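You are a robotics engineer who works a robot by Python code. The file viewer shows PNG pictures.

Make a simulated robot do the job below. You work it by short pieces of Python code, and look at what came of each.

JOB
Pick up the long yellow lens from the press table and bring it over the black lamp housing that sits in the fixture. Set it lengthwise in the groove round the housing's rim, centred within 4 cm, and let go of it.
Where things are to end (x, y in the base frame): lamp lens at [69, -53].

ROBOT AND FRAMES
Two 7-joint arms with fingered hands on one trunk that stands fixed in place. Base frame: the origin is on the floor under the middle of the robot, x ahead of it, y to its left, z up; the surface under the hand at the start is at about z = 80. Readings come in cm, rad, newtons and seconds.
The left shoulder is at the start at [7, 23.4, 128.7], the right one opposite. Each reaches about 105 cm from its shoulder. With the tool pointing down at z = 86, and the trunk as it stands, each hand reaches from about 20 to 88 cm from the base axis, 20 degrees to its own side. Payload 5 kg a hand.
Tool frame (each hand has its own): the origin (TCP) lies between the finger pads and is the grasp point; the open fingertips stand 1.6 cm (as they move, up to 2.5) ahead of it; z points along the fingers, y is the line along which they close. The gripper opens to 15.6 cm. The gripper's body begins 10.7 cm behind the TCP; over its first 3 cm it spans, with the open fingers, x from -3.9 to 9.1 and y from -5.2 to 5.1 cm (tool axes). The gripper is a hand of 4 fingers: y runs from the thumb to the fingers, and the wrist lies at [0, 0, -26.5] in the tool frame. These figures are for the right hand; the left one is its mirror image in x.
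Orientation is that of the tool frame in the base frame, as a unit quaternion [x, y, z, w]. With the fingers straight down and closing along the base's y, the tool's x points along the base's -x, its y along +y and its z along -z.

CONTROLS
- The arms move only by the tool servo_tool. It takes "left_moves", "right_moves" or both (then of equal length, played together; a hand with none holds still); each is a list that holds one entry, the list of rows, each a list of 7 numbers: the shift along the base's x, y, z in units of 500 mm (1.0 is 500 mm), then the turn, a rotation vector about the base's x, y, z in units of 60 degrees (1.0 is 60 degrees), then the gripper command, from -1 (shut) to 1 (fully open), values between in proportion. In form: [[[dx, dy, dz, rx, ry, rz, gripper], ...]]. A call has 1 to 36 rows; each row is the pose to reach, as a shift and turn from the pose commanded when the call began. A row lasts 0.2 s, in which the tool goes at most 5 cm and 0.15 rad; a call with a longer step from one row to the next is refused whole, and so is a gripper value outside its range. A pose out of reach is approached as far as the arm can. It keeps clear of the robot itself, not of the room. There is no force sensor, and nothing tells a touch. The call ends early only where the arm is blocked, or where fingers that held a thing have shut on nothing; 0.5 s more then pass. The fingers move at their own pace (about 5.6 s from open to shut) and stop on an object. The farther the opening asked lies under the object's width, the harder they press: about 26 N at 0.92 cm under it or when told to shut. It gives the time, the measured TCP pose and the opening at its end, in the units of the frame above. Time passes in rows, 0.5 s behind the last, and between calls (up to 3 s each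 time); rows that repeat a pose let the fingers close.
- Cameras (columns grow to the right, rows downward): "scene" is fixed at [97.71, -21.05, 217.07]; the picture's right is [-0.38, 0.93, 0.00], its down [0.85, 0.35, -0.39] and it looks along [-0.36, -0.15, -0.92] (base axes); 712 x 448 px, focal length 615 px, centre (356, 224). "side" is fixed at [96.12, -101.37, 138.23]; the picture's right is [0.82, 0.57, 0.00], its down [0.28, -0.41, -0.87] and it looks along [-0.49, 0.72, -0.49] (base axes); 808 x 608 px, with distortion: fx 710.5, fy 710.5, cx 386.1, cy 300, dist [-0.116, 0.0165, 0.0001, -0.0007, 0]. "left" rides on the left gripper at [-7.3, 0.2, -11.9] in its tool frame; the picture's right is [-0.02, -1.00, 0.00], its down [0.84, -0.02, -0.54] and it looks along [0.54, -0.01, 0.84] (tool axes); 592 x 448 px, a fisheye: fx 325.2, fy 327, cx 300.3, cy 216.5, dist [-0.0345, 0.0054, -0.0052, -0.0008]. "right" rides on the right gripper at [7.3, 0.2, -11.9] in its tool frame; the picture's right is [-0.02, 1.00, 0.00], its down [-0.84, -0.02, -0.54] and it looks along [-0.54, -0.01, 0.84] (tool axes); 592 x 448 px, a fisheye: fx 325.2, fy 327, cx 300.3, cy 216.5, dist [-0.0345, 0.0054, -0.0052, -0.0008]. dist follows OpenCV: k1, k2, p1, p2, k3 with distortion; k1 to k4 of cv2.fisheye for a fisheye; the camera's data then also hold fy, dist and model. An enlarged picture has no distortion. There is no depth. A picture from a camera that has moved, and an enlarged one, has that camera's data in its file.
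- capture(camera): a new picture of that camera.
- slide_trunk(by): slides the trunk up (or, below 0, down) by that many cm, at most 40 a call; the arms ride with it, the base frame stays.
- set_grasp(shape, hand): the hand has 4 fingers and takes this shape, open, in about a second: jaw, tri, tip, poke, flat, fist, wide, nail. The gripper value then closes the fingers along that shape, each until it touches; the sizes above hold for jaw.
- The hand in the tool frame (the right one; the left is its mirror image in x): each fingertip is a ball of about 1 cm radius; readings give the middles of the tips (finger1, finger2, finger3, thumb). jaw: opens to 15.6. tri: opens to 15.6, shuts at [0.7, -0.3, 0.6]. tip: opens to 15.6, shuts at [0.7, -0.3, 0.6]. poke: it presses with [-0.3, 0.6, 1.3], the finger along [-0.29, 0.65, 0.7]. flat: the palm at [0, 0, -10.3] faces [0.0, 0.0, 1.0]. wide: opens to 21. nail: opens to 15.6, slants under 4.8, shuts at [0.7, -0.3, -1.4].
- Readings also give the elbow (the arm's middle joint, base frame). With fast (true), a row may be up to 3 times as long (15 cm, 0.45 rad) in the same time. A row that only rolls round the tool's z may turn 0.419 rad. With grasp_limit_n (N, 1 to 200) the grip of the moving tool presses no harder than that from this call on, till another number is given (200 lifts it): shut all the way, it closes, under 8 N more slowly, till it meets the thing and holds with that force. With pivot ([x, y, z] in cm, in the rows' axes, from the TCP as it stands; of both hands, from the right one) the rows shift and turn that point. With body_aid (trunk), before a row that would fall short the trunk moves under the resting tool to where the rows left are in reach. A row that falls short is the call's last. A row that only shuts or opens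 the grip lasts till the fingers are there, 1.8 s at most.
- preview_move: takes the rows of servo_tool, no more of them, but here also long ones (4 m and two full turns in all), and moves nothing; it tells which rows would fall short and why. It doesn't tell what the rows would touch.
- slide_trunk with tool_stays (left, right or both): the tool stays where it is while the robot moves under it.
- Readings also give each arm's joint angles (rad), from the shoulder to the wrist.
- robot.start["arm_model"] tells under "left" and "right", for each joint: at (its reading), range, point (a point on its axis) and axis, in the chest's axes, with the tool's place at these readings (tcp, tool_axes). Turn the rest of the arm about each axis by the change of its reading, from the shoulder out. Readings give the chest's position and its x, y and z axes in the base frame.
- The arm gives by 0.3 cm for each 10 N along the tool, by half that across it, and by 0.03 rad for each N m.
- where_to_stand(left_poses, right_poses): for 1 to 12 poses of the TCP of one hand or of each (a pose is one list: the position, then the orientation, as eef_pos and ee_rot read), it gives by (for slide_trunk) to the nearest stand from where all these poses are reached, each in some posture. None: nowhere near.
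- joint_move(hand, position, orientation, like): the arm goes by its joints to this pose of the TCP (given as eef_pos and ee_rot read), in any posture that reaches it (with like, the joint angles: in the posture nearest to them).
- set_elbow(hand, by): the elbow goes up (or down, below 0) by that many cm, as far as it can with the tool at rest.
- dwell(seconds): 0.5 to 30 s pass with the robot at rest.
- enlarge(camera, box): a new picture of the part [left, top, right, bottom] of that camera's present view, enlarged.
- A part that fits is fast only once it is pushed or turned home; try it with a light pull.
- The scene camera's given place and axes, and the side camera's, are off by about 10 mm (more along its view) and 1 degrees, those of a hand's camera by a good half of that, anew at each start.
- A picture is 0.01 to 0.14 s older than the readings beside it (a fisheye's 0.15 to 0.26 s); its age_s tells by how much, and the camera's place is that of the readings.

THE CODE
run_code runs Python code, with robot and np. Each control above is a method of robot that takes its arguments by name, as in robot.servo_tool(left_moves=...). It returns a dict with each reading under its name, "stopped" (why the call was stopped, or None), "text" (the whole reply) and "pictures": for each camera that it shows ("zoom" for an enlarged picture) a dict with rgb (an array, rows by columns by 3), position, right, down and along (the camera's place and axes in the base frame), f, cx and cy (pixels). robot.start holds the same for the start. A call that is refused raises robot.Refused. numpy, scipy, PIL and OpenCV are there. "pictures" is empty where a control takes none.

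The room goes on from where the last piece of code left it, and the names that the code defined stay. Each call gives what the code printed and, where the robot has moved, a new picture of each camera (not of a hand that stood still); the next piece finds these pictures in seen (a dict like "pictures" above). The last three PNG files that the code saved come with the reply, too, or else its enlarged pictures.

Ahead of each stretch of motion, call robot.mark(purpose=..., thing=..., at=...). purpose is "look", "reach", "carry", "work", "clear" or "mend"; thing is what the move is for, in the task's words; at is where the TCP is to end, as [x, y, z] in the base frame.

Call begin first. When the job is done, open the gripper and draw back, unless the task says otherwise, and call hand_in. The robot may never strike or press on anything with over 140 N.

Request:
begin()

```text
The code runs in /workdir/runs/start0.
time_s: 0.0
left_eef_pos: [61.4, -5.43, 122.94]
left_ee_rot: [0.0, 1.0, 0.001, 0.0]
left_width: 15.58
left_shape: jaw
left_fingertips: [[-2.26, 8.73, 0.58], [2.16, 8.81, 0.6], [2.19, -8.81, 0.62], [-2.23, -8.78, 0.65]]
left_joint angles: [1.854, 0.272, -1.492, 1.18, -1.372, 1.813, -0.628]
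left_elbow: [40.44, 29.56, 138.07]
right_eef_pos: [48.84, -53.18, 116.89]
right_ee_rot: [0.0, 1.0, 0.0, 0.0]
right_width: 15.61
right_shape: jaw
right_fingertips: [[2.23, 8.73, 0.58], [-2.23, 8.76, 0.55], [-2.23, -8.7, 0.63], [2.25, -8.66, 0.58]]
right_joint angles: [1.428, -0.34, 1.103, 1.993, 1.524, 2.007, -0.059]
right_elbow: [40.95, -14.47, 125.42]
trunk travel left (down, up): [-67.3, 26.7]
chest position: [0.01, -0.11, 128.55]
chest axes: [[1.0, 0.0002, -0.0002], [-0.0002, 1.0, 0.0001], [0.0002, -0.0001, 1.0]]
at 0 s; pictures: scene, right, left, side
```

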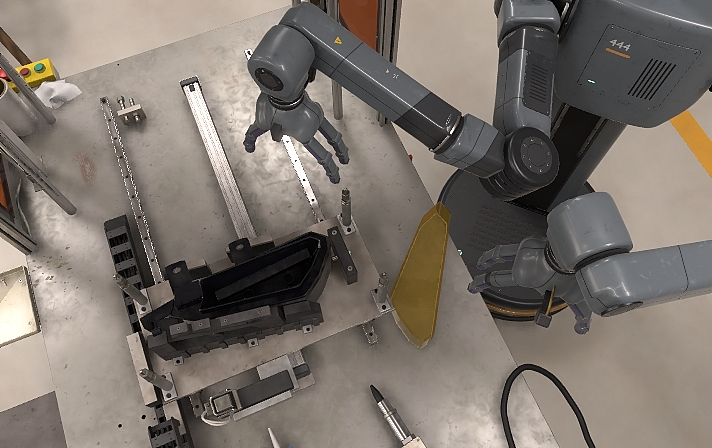

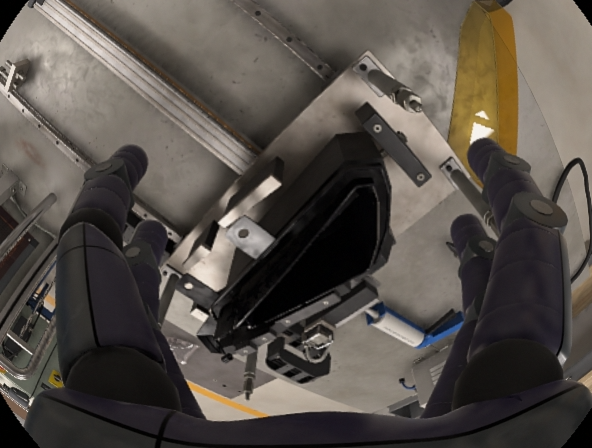

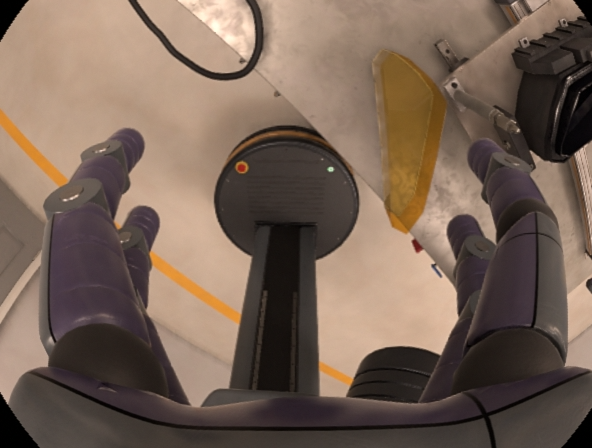

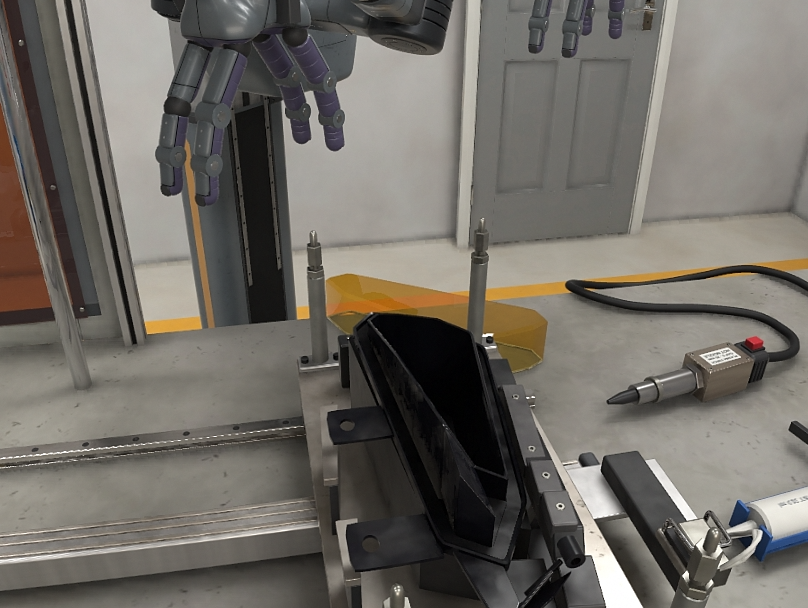

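```python
from PIL import Image
import pickle
print(robot.start.keys())
for k,v in robot.start['pictures'].items():
    print(k,{a:b for a,b in v.items() if a!='rgb'})
print(robot.start['arm_model'])
Z={}
def zoom(cam,box,name):
    r=robot.enlarge(camera=cam,box=box)
    p=r['pictures']['zoom']
    Z[name]=p
    Image.fromarray(p['rgb']).save(name+'.png')
    print(name,p['rgb'].shape,{a:b for a,b in p.items() if a!='rgb'})
    return p
zoom('scene',[340,190,500,360],'s_lens')
zoom('scene',[120,200,370,380],'s_hous')
zoom('side',[300,250,580,400],'d_lens')
```

```text
dict_keys(['stopped', 'text', 'time_s', 'left_eef_pos', 'left_ee_rot', 'left_width', 'left_shape', 'left_fingertips', 'left_joint angles', 'left_elbow', 'right_eef_pos', 'right_ee_rot', 'right_width', 'right_shape', 'right_fingertips', 'right_joint angles', 'right_elbow', 'trunk travel left (down, up)', 'chest position', 'chest axes', 'pictures', 'arm_model'])
scene {'position': array([ 97.71, -21.05, 217.07]), 'right': array([-0.379 ,  0.9254,  0.    ]), 'down': array([ 0.8537,  0.3496, -0.386 ]), 'along': array([-0.3572, -0.1463, -0.9225]), 'f': 615.4, 'cx': 356.0, 'cy': 224.0, 'age_s': 0.03}
right {'position': array([ 41.46, -52.82, 128.57]), 'right': array([2.270e-02, 9.997e-01, 1.000e-04]), 'down': array([ 0.8384, -0.0191,  0.5449]), 'along': array([ 0.5447, -0.0123, -0.8385]), 'f': 325.2, 'cx': 300.3, 'cy': 216.5, 'fy': 327.0, 'dist': array([-0.0345,  0.0054, -0.0052, -0.0008]), 'model': 'fisheye', 'age_s': 0.217}
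left {'position': array([ 68.63,  -5.26, 134.89]), 'right': array([ 2.450e-02, -9.997e-01, -4.000e-04]), 'down': array([-0.8387, -0.0207,  0.5442]), 'along': array([-0.5441, -0.013 , -0.8389]), 'f': 325.2, 'cx': 300.3, 'cy': 216.5, 'fy': 327.0, 'dist': array([-0.0345,  0.0054, -0.0052, -0.0008]), 'model': 'fisheye', 'age_s': 0.216}
side {'position': array([  96.12, -101.37,  138.23]), 'right': array([0.8227, 0.5685, 0.    ]), 'down': array([ 0.2808, -0.4064, -0.8694]), 'along': array([-0.4943,  0.7153, -0.494 ]), 'f': 710.5, 'cx': 386.1, 'cy': 300.0, 'fy': 710.5, 'dist': array([-1.16e-01,  1.65e-02,  1.00e-04, -7.00e-04,  0.00e+00]), 'model': 'radial', 'age_s': 0.028}
{'left': {'at': [1.85354, 0.27227, -1.49295, 1.17967, -1.37253, 1.81375, -0.62832], 'range': [[-1.15192, 2.96706], [-0.40143, 2.56563], [-2.56563, 2.56563], [0.03491, 2.51327], [-2.86234, 2.86234], [-2.00713, 2.00713], [-3.00197, 3.00197]], 'point': [[6.98, 15.71, 0.01], [6.98, 23.37, 0.01], [16.73, 26.21, 2.84], [40.25, 29.67, 9.95], [50.48, 21.07, 13.83], [61.38, -5.48, 20.75], [61.39, -5.48, 15.25]], 'axis': [[0.0, -1.0, 0.0001], [-0.2792, 0.0001, 0.9602], [-0.9248, -0.269, -0.2689], [0.2985, -0.075, -0.9515], [-0.5705, 0.7852, -0.2409], [0.8089, 0.5879, 0.0004], [-0.0005, 0.0, 1.0]], 'slides': [False, False, False, False, False, False, False], 'tcp': [61.4, -5.48, -5.71], 'tool_axes': [[-1.0, -0.0001, -0.0005], [-0.0001, 1.0, 0.0], [0.0005, 0.0, -1.0]]}, 'right': {'at': [1.4282, -0.34016, 1.10375, 1.99229, 1.52367, 2.00765, -0.06021], 'range': [[-1.15192, 2.96706], [-0.40143, 2.56563], [-2.56563, 2.56563], [0.03491, 2.51327], [-2.86234, 2.86234], [-2.00713, 2.00713], [-3.00197, 3.00197]], 'point': [[6.98, -15.69, 0.01], [6.98, -23.35, 0.01], [16.81, -19.83, -1.4], [40.94, -14.39, -3.37], [43.49, -26.75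, 2.49], [48.69, -53.15, 14.65], [48.69, -53.15, 9.15]], 'axis': [[0.0, -1.0, 0.0001], [-0.142, -0.0001, -0.9899], [0.9332, 0.3336, -0.1339], [0.0219, -0.4245, -0.9052], [-0.0545, -0.9045, 0.4229], [0.9982, -0.06, 0.0002], [0.0003, 0.0002, -1.0]], 'slides': [False, False, False, False, False, False, False], 'tcp': [48.7, -53.15, -11.82], 'tool_axes': [[-1.0, -0.0001, -0.0003], [-0.0001, 1.0, 0.0002], [0.0003, 0.0002, -1.0]]}}
s_lens (448, 712, 3) {'position': array([ 97.71, -21.05, 217.07]), 'right': array([-0.379 ,  0.9254,  0.    ]), 'down': array([ 0.8537,  0.3496, -0.386 ]), 'along': array([-0.3572, -0.1463, -0.9225]), 'f': 1621.9, 'cx': 187.3, 'cy': 89.6, 'age_s': 0.03}
s_hous (448, 712, 3) {'position': array([ 97.71, -21.05, 217.07]), 'right': array([-0.379 ,  0.9254,  0.    ]), 'down': array([ 0.8537,  0.3496, -0.386 ]), 'along': array([-0.3572, -0.1463, -0.9225]), 'f': 1531.7, 'cx': 632.3, 'cy': 59.7, 'age_s': 0.03}
d_lens (609, 808, 3) {'position': array([  96.12, -101.37,  138.23]), 'right': array([0.8227, 0.5685, 0.    ]), 'down': array([ 0.2808, -0.4064, -0.8694]), 'along': array([-0.4943,  0.7153, -0.494 ]), 'f': 2031.3, 'cx': 246.9, 'cy': 232.1, 'age_s': 0.028}
at 0 s; pictures: s_lens.png, s_hous.png, d_lens.png
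```

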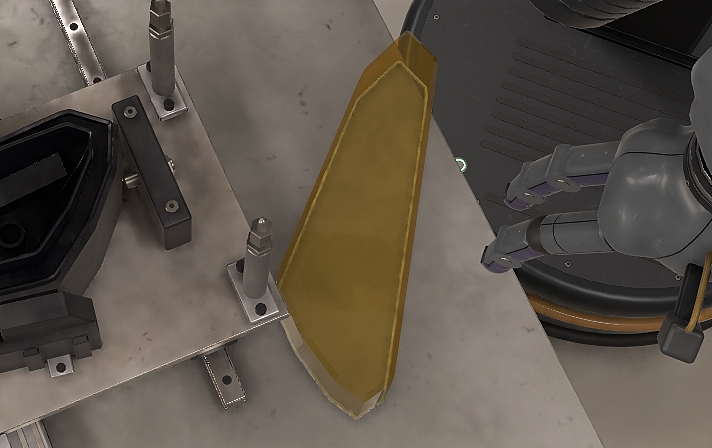

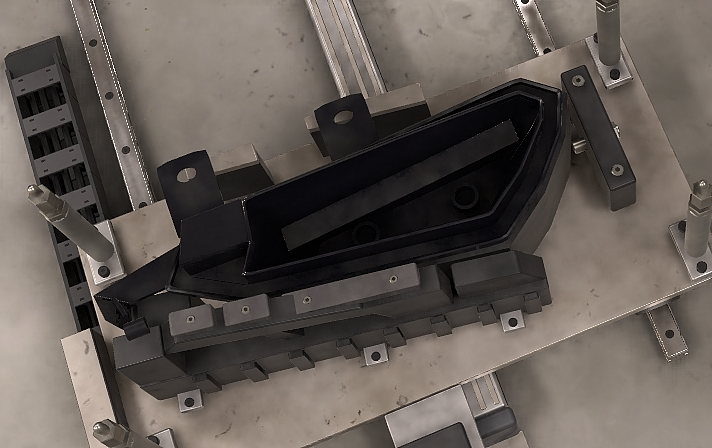

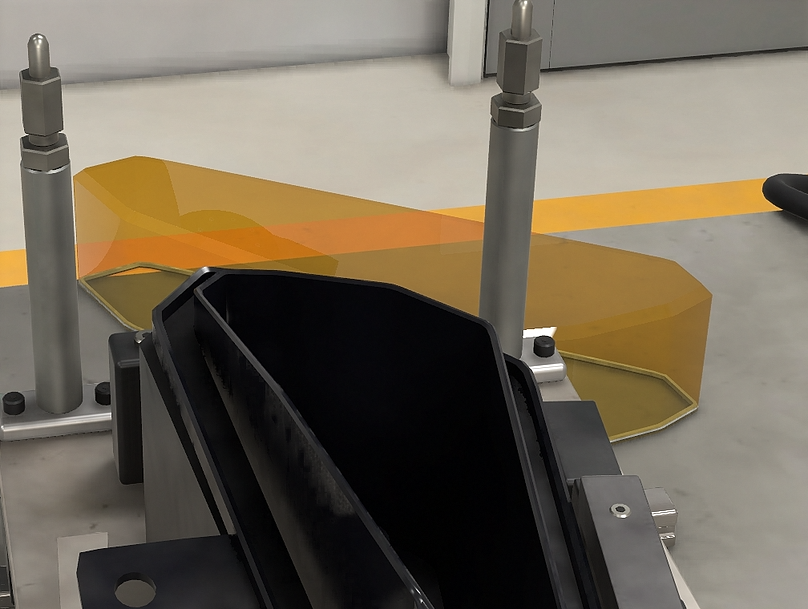

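```python
zoom('left',[330,30,490,250],'l_lens')
zoom('right',[190,110,420,370],'r_hous')
zoom('side',[300,290,620,608],'d_hous')
```

```text
l_lens (592, 592, 3) {'position': array([ 68.63,  -5.26, 134.89]), 'right': array([ 2.450e-02, -9.997e-01, -4.000e-04]), 'down': array([-0.8387, -0.0207,  0.5442]), 'along': array([-0.5441, -0.013 , -0.8389]), 'f': 664.5, 'cx': 2.6, 'cy': 513.1, 'age_s': 0.216}
r_hous (592, 592, 3) {'position': array([ 41.46, -52.82, 128.57]), 'right': array([2.270e-02, 9.997e-01, 1.000e-04]), 'down': array([ 0.8384, -0.0191,  0.5449]), 'along': array([ 0.5447, -0.0123, -0.8385]), 'f': 656.9, 'cx': 283.6, 'cy': 235.2, 'age_s': 0.217}
d_hous (609, 808, 3) {'position': array([  96.12, -101.37,  138.23]), 'right': array([0.8227, 0.5685, 0.    ]), 'down': array([ 0.2808, -0.4064, -0.8694]), 'along': array([-0.4943,  0.7153, -0.494 ]), 'f': 1313.7, 'cx': 261.0, 'cy': 18.7, 'age_s': 0.028}
at 0 s; pictures: l_lens.png, r_hous.png, d_hous.png
```

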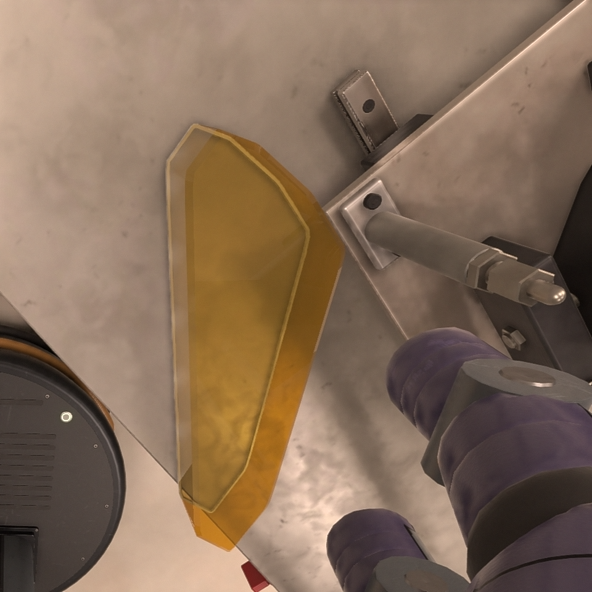

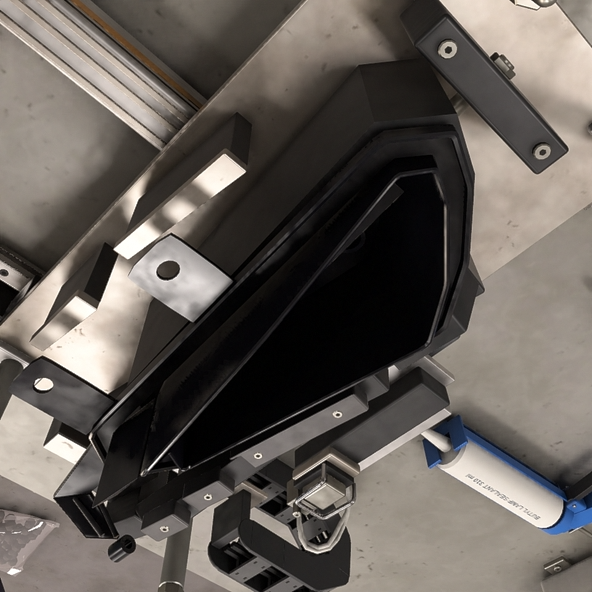

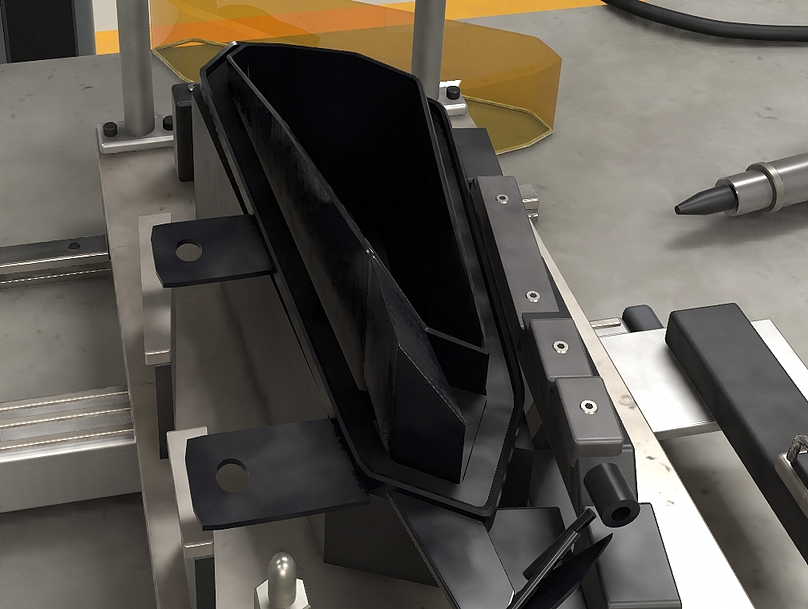

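```python
import cv2
def bright(p,name,g=0.5,scale=1):
    a=(255*(p['rgb']/255.)**g).astype(np.uint8)
    if scale!=1: a=cv2.resize(a,None,fx=scale,fy=scale,interpolation=cv2.INTER_CUBIC)
    Image.fromarray(a).save(name+'.png')
p=zoom('scene',[235,220,355,315],'s_h1'); bright(p,'s_h1',0.45,2)
p=zoom('scene',[150,250,270,335],'s_h2'); bright(p,'s_h2',0.45,2)
bright(Z['r_hous'],'r_hous',0.45,2)
```

```text
s_h1 (448, 712, 3) {'position': array([ 97.71, -21.05, 217.07]), 'right': array([-0.379 ,  0.9254,  0.    ]), 'down': array([ 0.8537,  0.3496, -0.386 ]), 'along': array([-0.3572, -0.1463, -0.9225]), 'f': 2902.3, 'cx': 643.7, 'cy': 18.9, 'age_s': 0.03}
s_h2 (448, 712, 3) {'position': array([ 97.71, -21.05, 217.07]), 'right': array([-0.379 ,  0.9254,  0.    ]), 'down': array([ 0.8537,  0.3496, -0.386 ]), 'along': array([-0.3572, -0.1463, -0.9225]), 'f': 3243.7, 'cx': 1125.5, 'cy': -137.0, 'age_s': 0.03}
at 0 s; pictures: s_h1.png, s_h2.png, r_hous.png
```

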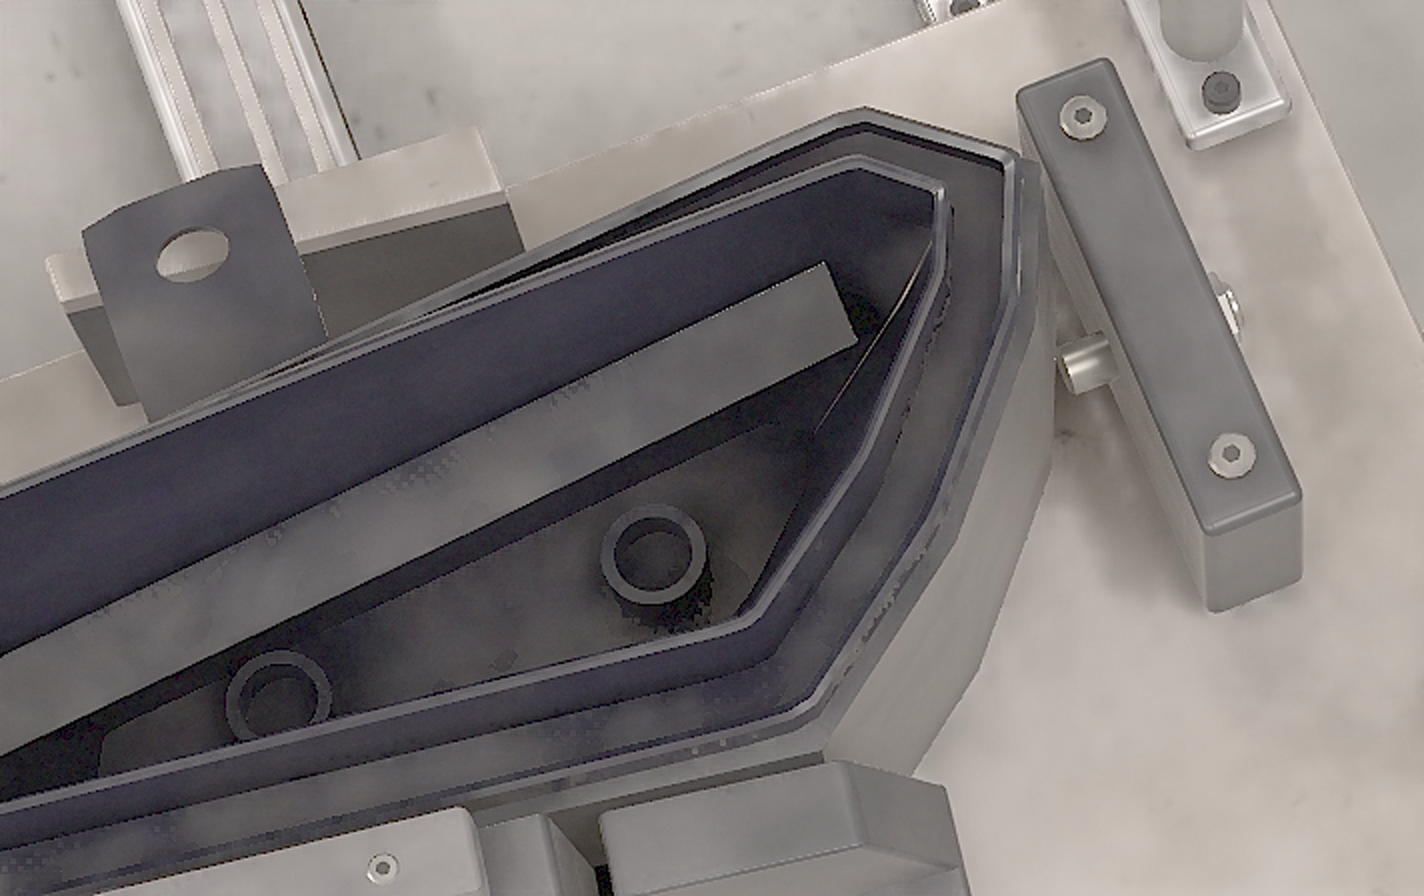

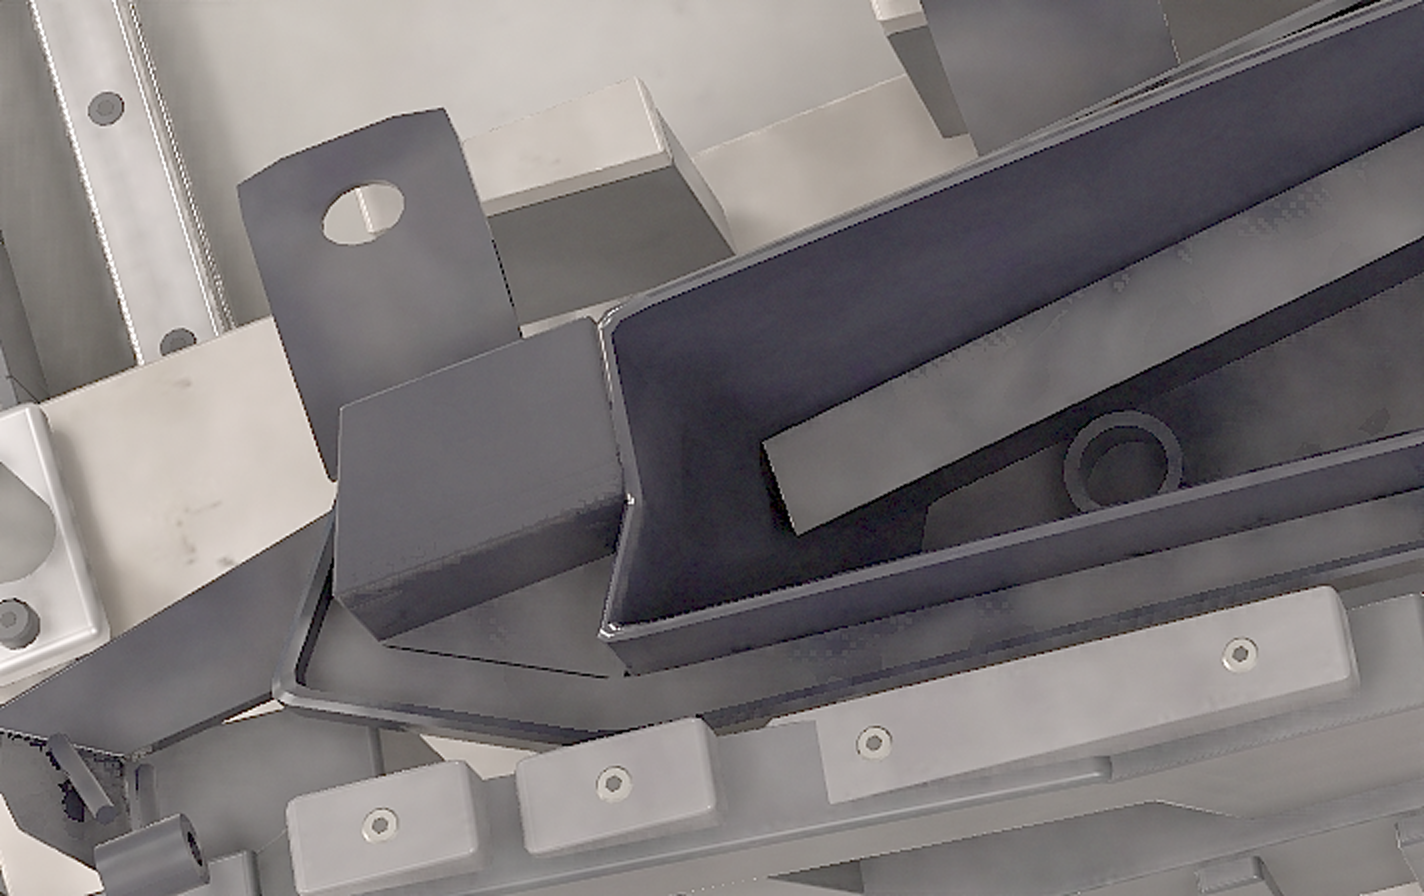

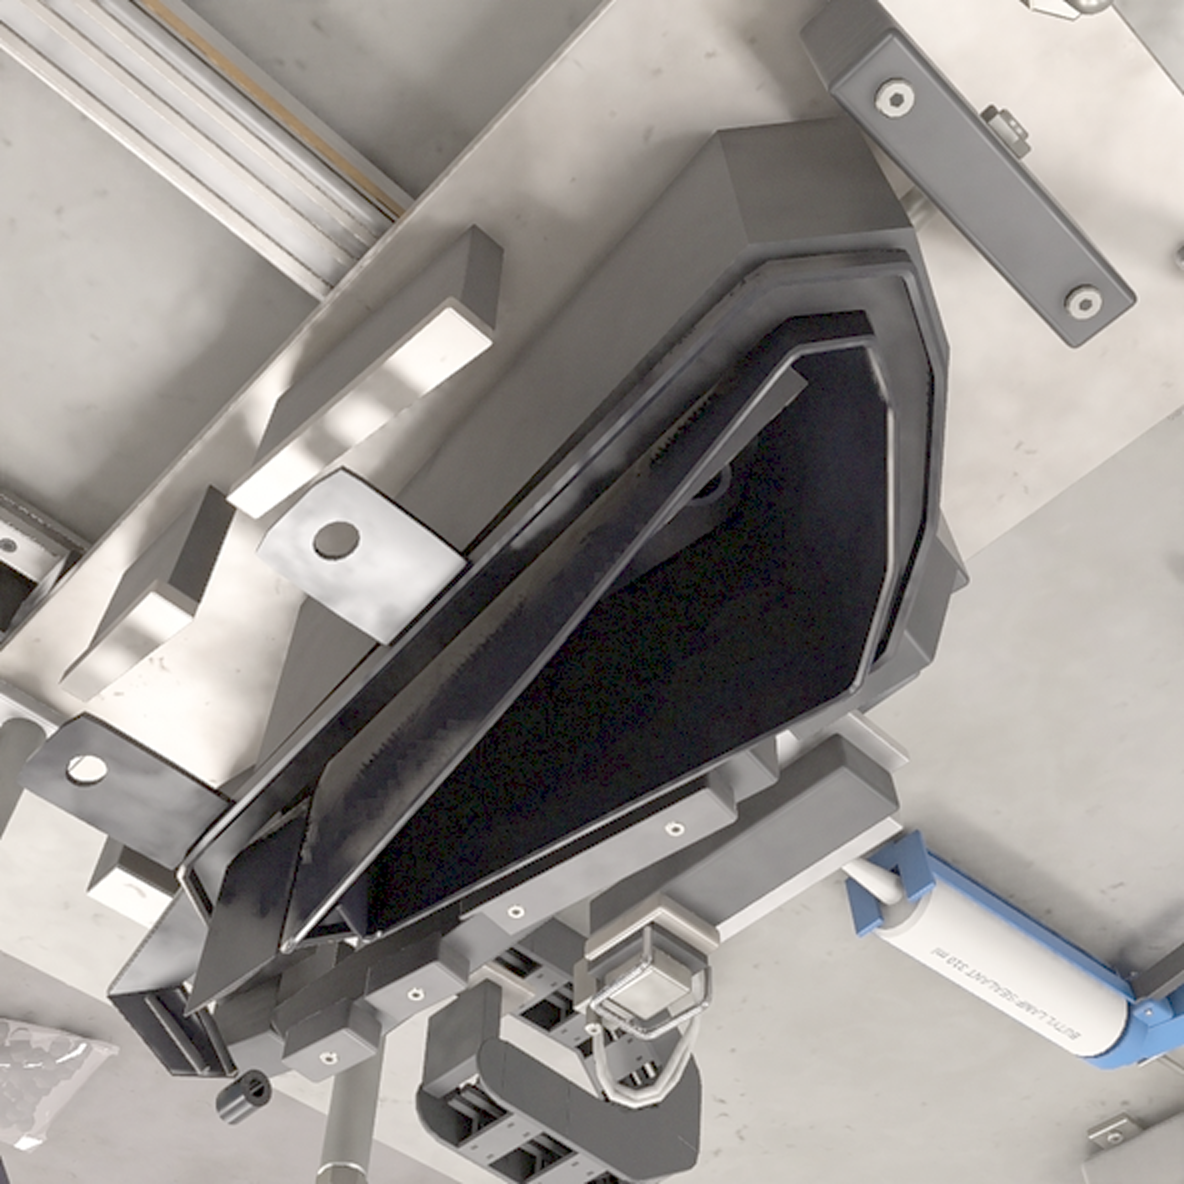

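```python
p=zoom('side',[330,295,530,445],'d_h1'); bright(p,'d_h1',0.45,2)
p=zoom('side',[370,440,570,590],'d_h2'); bright(p,'d_h2',0.45,2)
p=zoom('left',[430,10,592,180],'l_h'); bright(p,'l_h',0.5,2)
```

```text
d_h1 (609, 808, 3) {'position': array([  96.12, -101.37,  138.23]), 'right': array([0.8227, 0.5685, 0.    ]), 'down': array([ 0.2808, -0.4064, -0.8694]), 'along': array([-0.4943,  0.7153, -0.494 ]), 'f': 2845.6, 'cx': 225.6, 'cy': 21.3, 'age_s': 0.028}
d_h2 (609, 808, 3) {'position': array([  96.12, -101.37,  138.23]), 'right': array([0.8227, 0.5685, 0.    ]), 'down': array([ 0.2808, -0.4064, -0.8694]), 'along': array([-0.4943,  0.7153, -0.494 ]), 'f': 2745.0, 'cx': 69.8, 'cy': -543.6, 'age_s': 0.028}
l_h (592, 592, 3) {'position': array([ 68.63,  -5.26, 134.89]), 'right': array([ 2.450e-02, -9.997e-01, -4.000e-04]), 'down': array([-0.8387, -0.0207,  0.5442]), 'along': array([-0.5441, -0.013 , -0.8389]), 'f': 292.3, 'cx': -35.0, 'cy': 626.6, 'age_s': 0.216}
at 0 s; pictures: d_h1.png, d_h2.png, l_h.png
```

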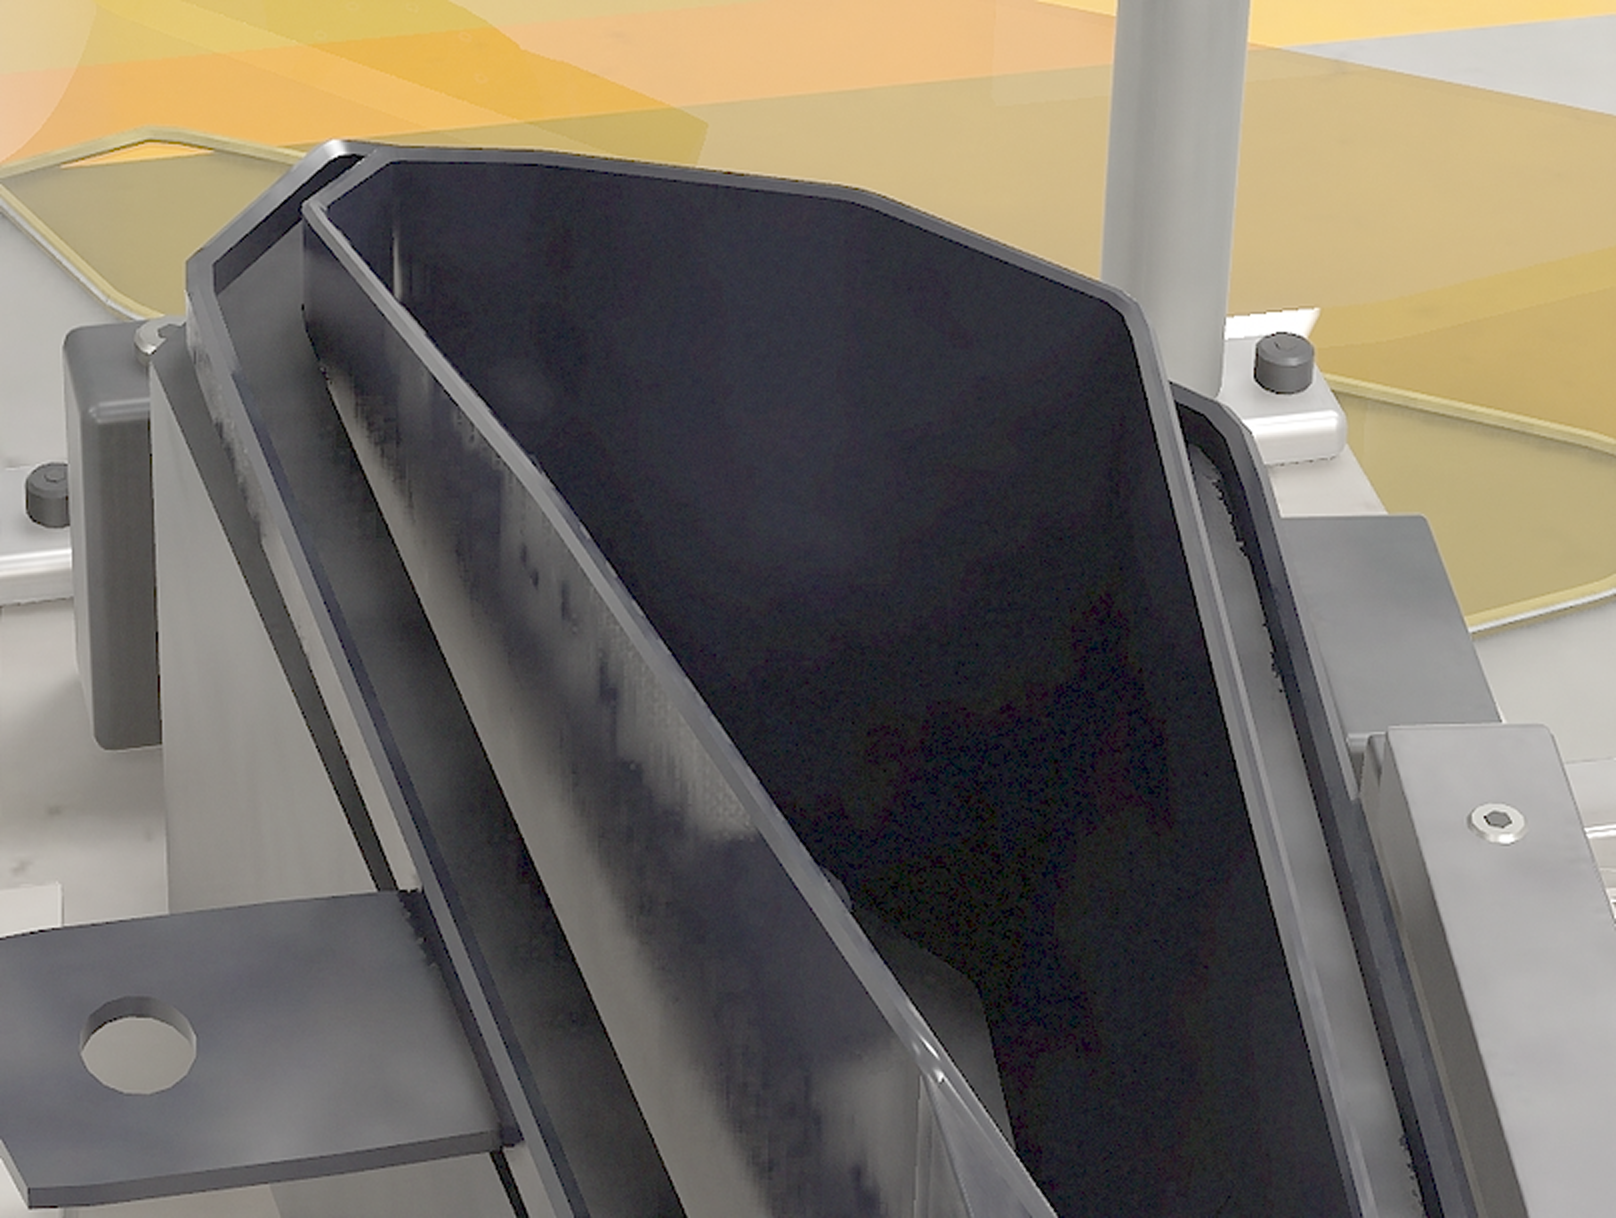

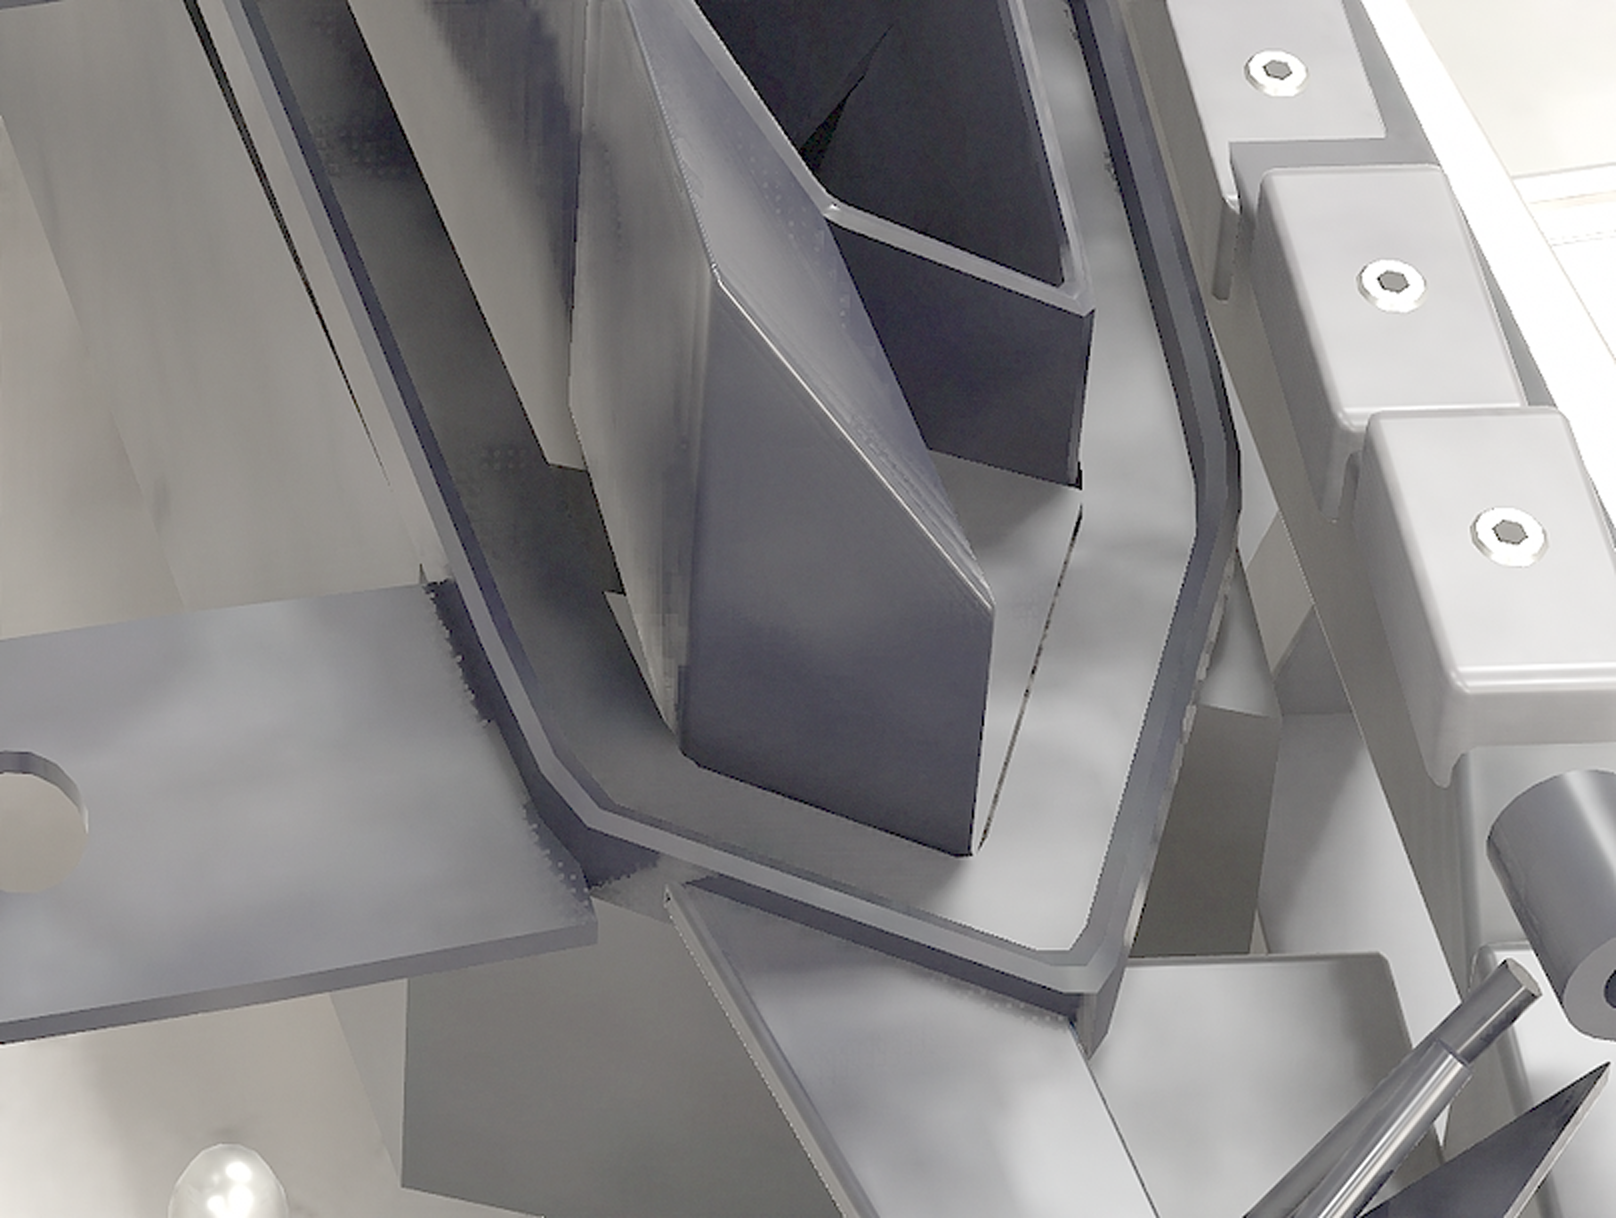

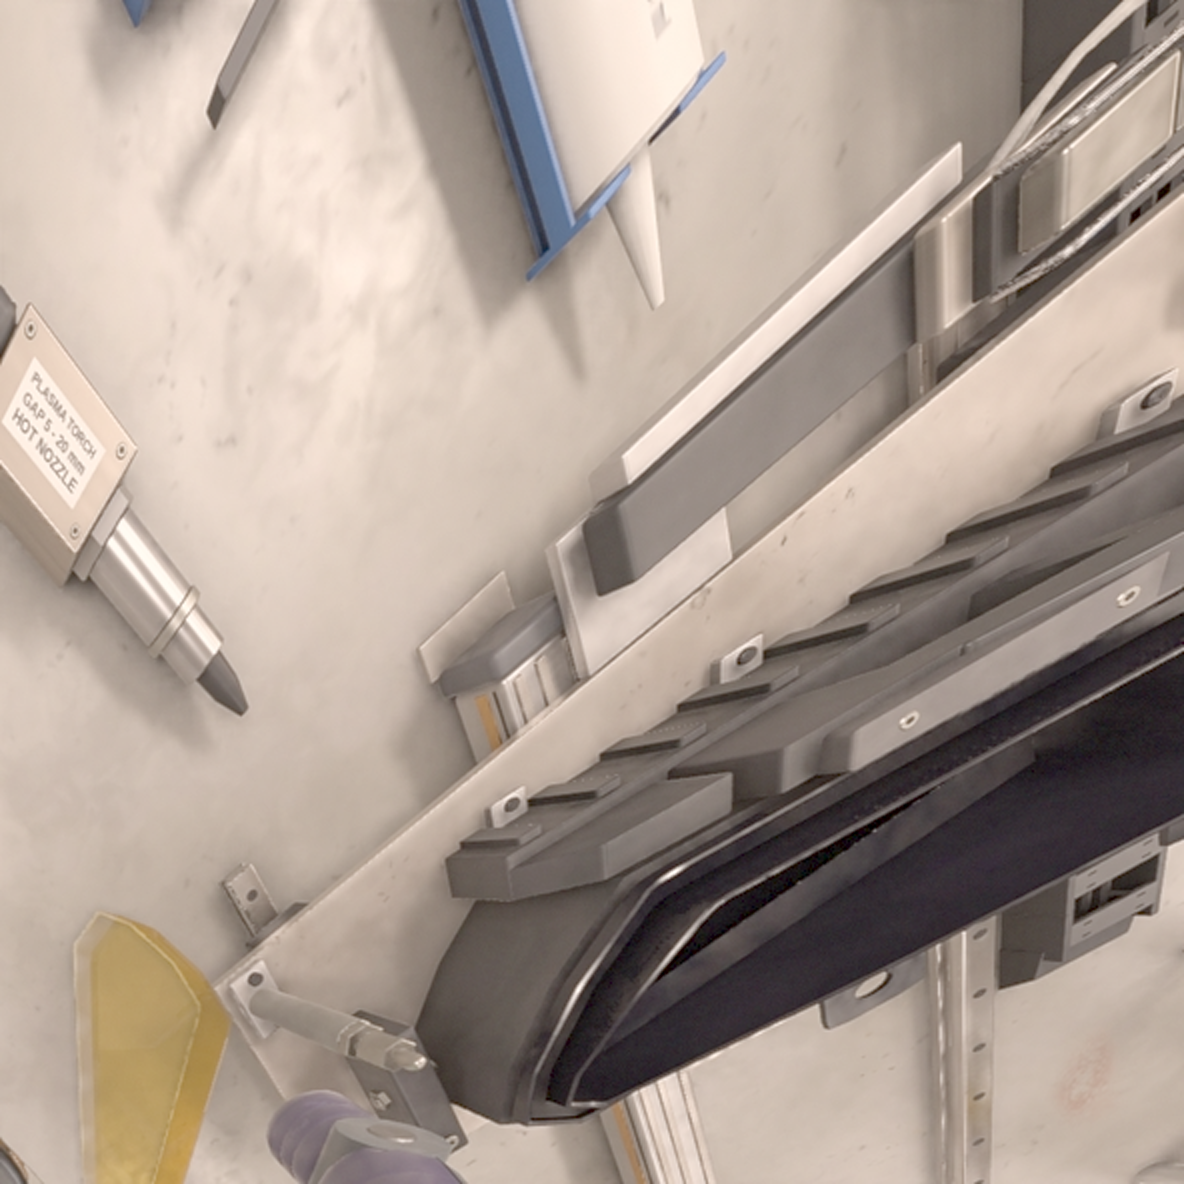

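```python
p=zoom('scene',[385,195,465,275],'s_l1'); bright(p,'s_l1',0.8,2)
p=zoom('scene',[370,270,460,355],'s_l2'); bright(p,'s_l2',0.8,2)
p=zoom('right',[420,0,540,190],'r_l'); bright(p,'r_l',0.8,2)
```

```text
s_l1 (448, 712, 3) {'position': array([ 97.71, -21.05, 217.07]), 'right': array([-0.379 ,  0.9254,  0.    ]), 'down': array([ 0.8537,  0.3496, -0.386 ]), 'along': array([-0.3572, -0.1463, -0.9225]), 'f': 3446.4, 'cx': -30.4, 'cy': 162.4, 'age_s': 0.03}
s_l2 (448, 712, 3) {'position': array([ 97.71, -21.05, 217.07]), 'right': array([-0.379 ,  0.9254,  0.    ]), 'down': array([ 0.8537,  0.3496, -0.386 ]), 'along': array([-0.3572, -0.1463, -0.9225]), 'f': 3243.7, 'cx': 45.0, 'cy': -242.4, 'age_s': 0.03}
r_l (592, 592, 3) {'position': array([ 41.46, -52.82, 128.57]), 'right': array([2.270e-02, 9.997e-01, 1.000e-04]), 'down': array([ 0.8384, -0.0191,  0.5449]), 'along': array([ 0.5447, -0.0123, -0.8385]), 'f': 576.9, 'cx': -173.2, 'cy': 641.0, 'age_s': 0.217}
at 0 s; pictures: s_l1.png, s_l2.png, r_l.png
```

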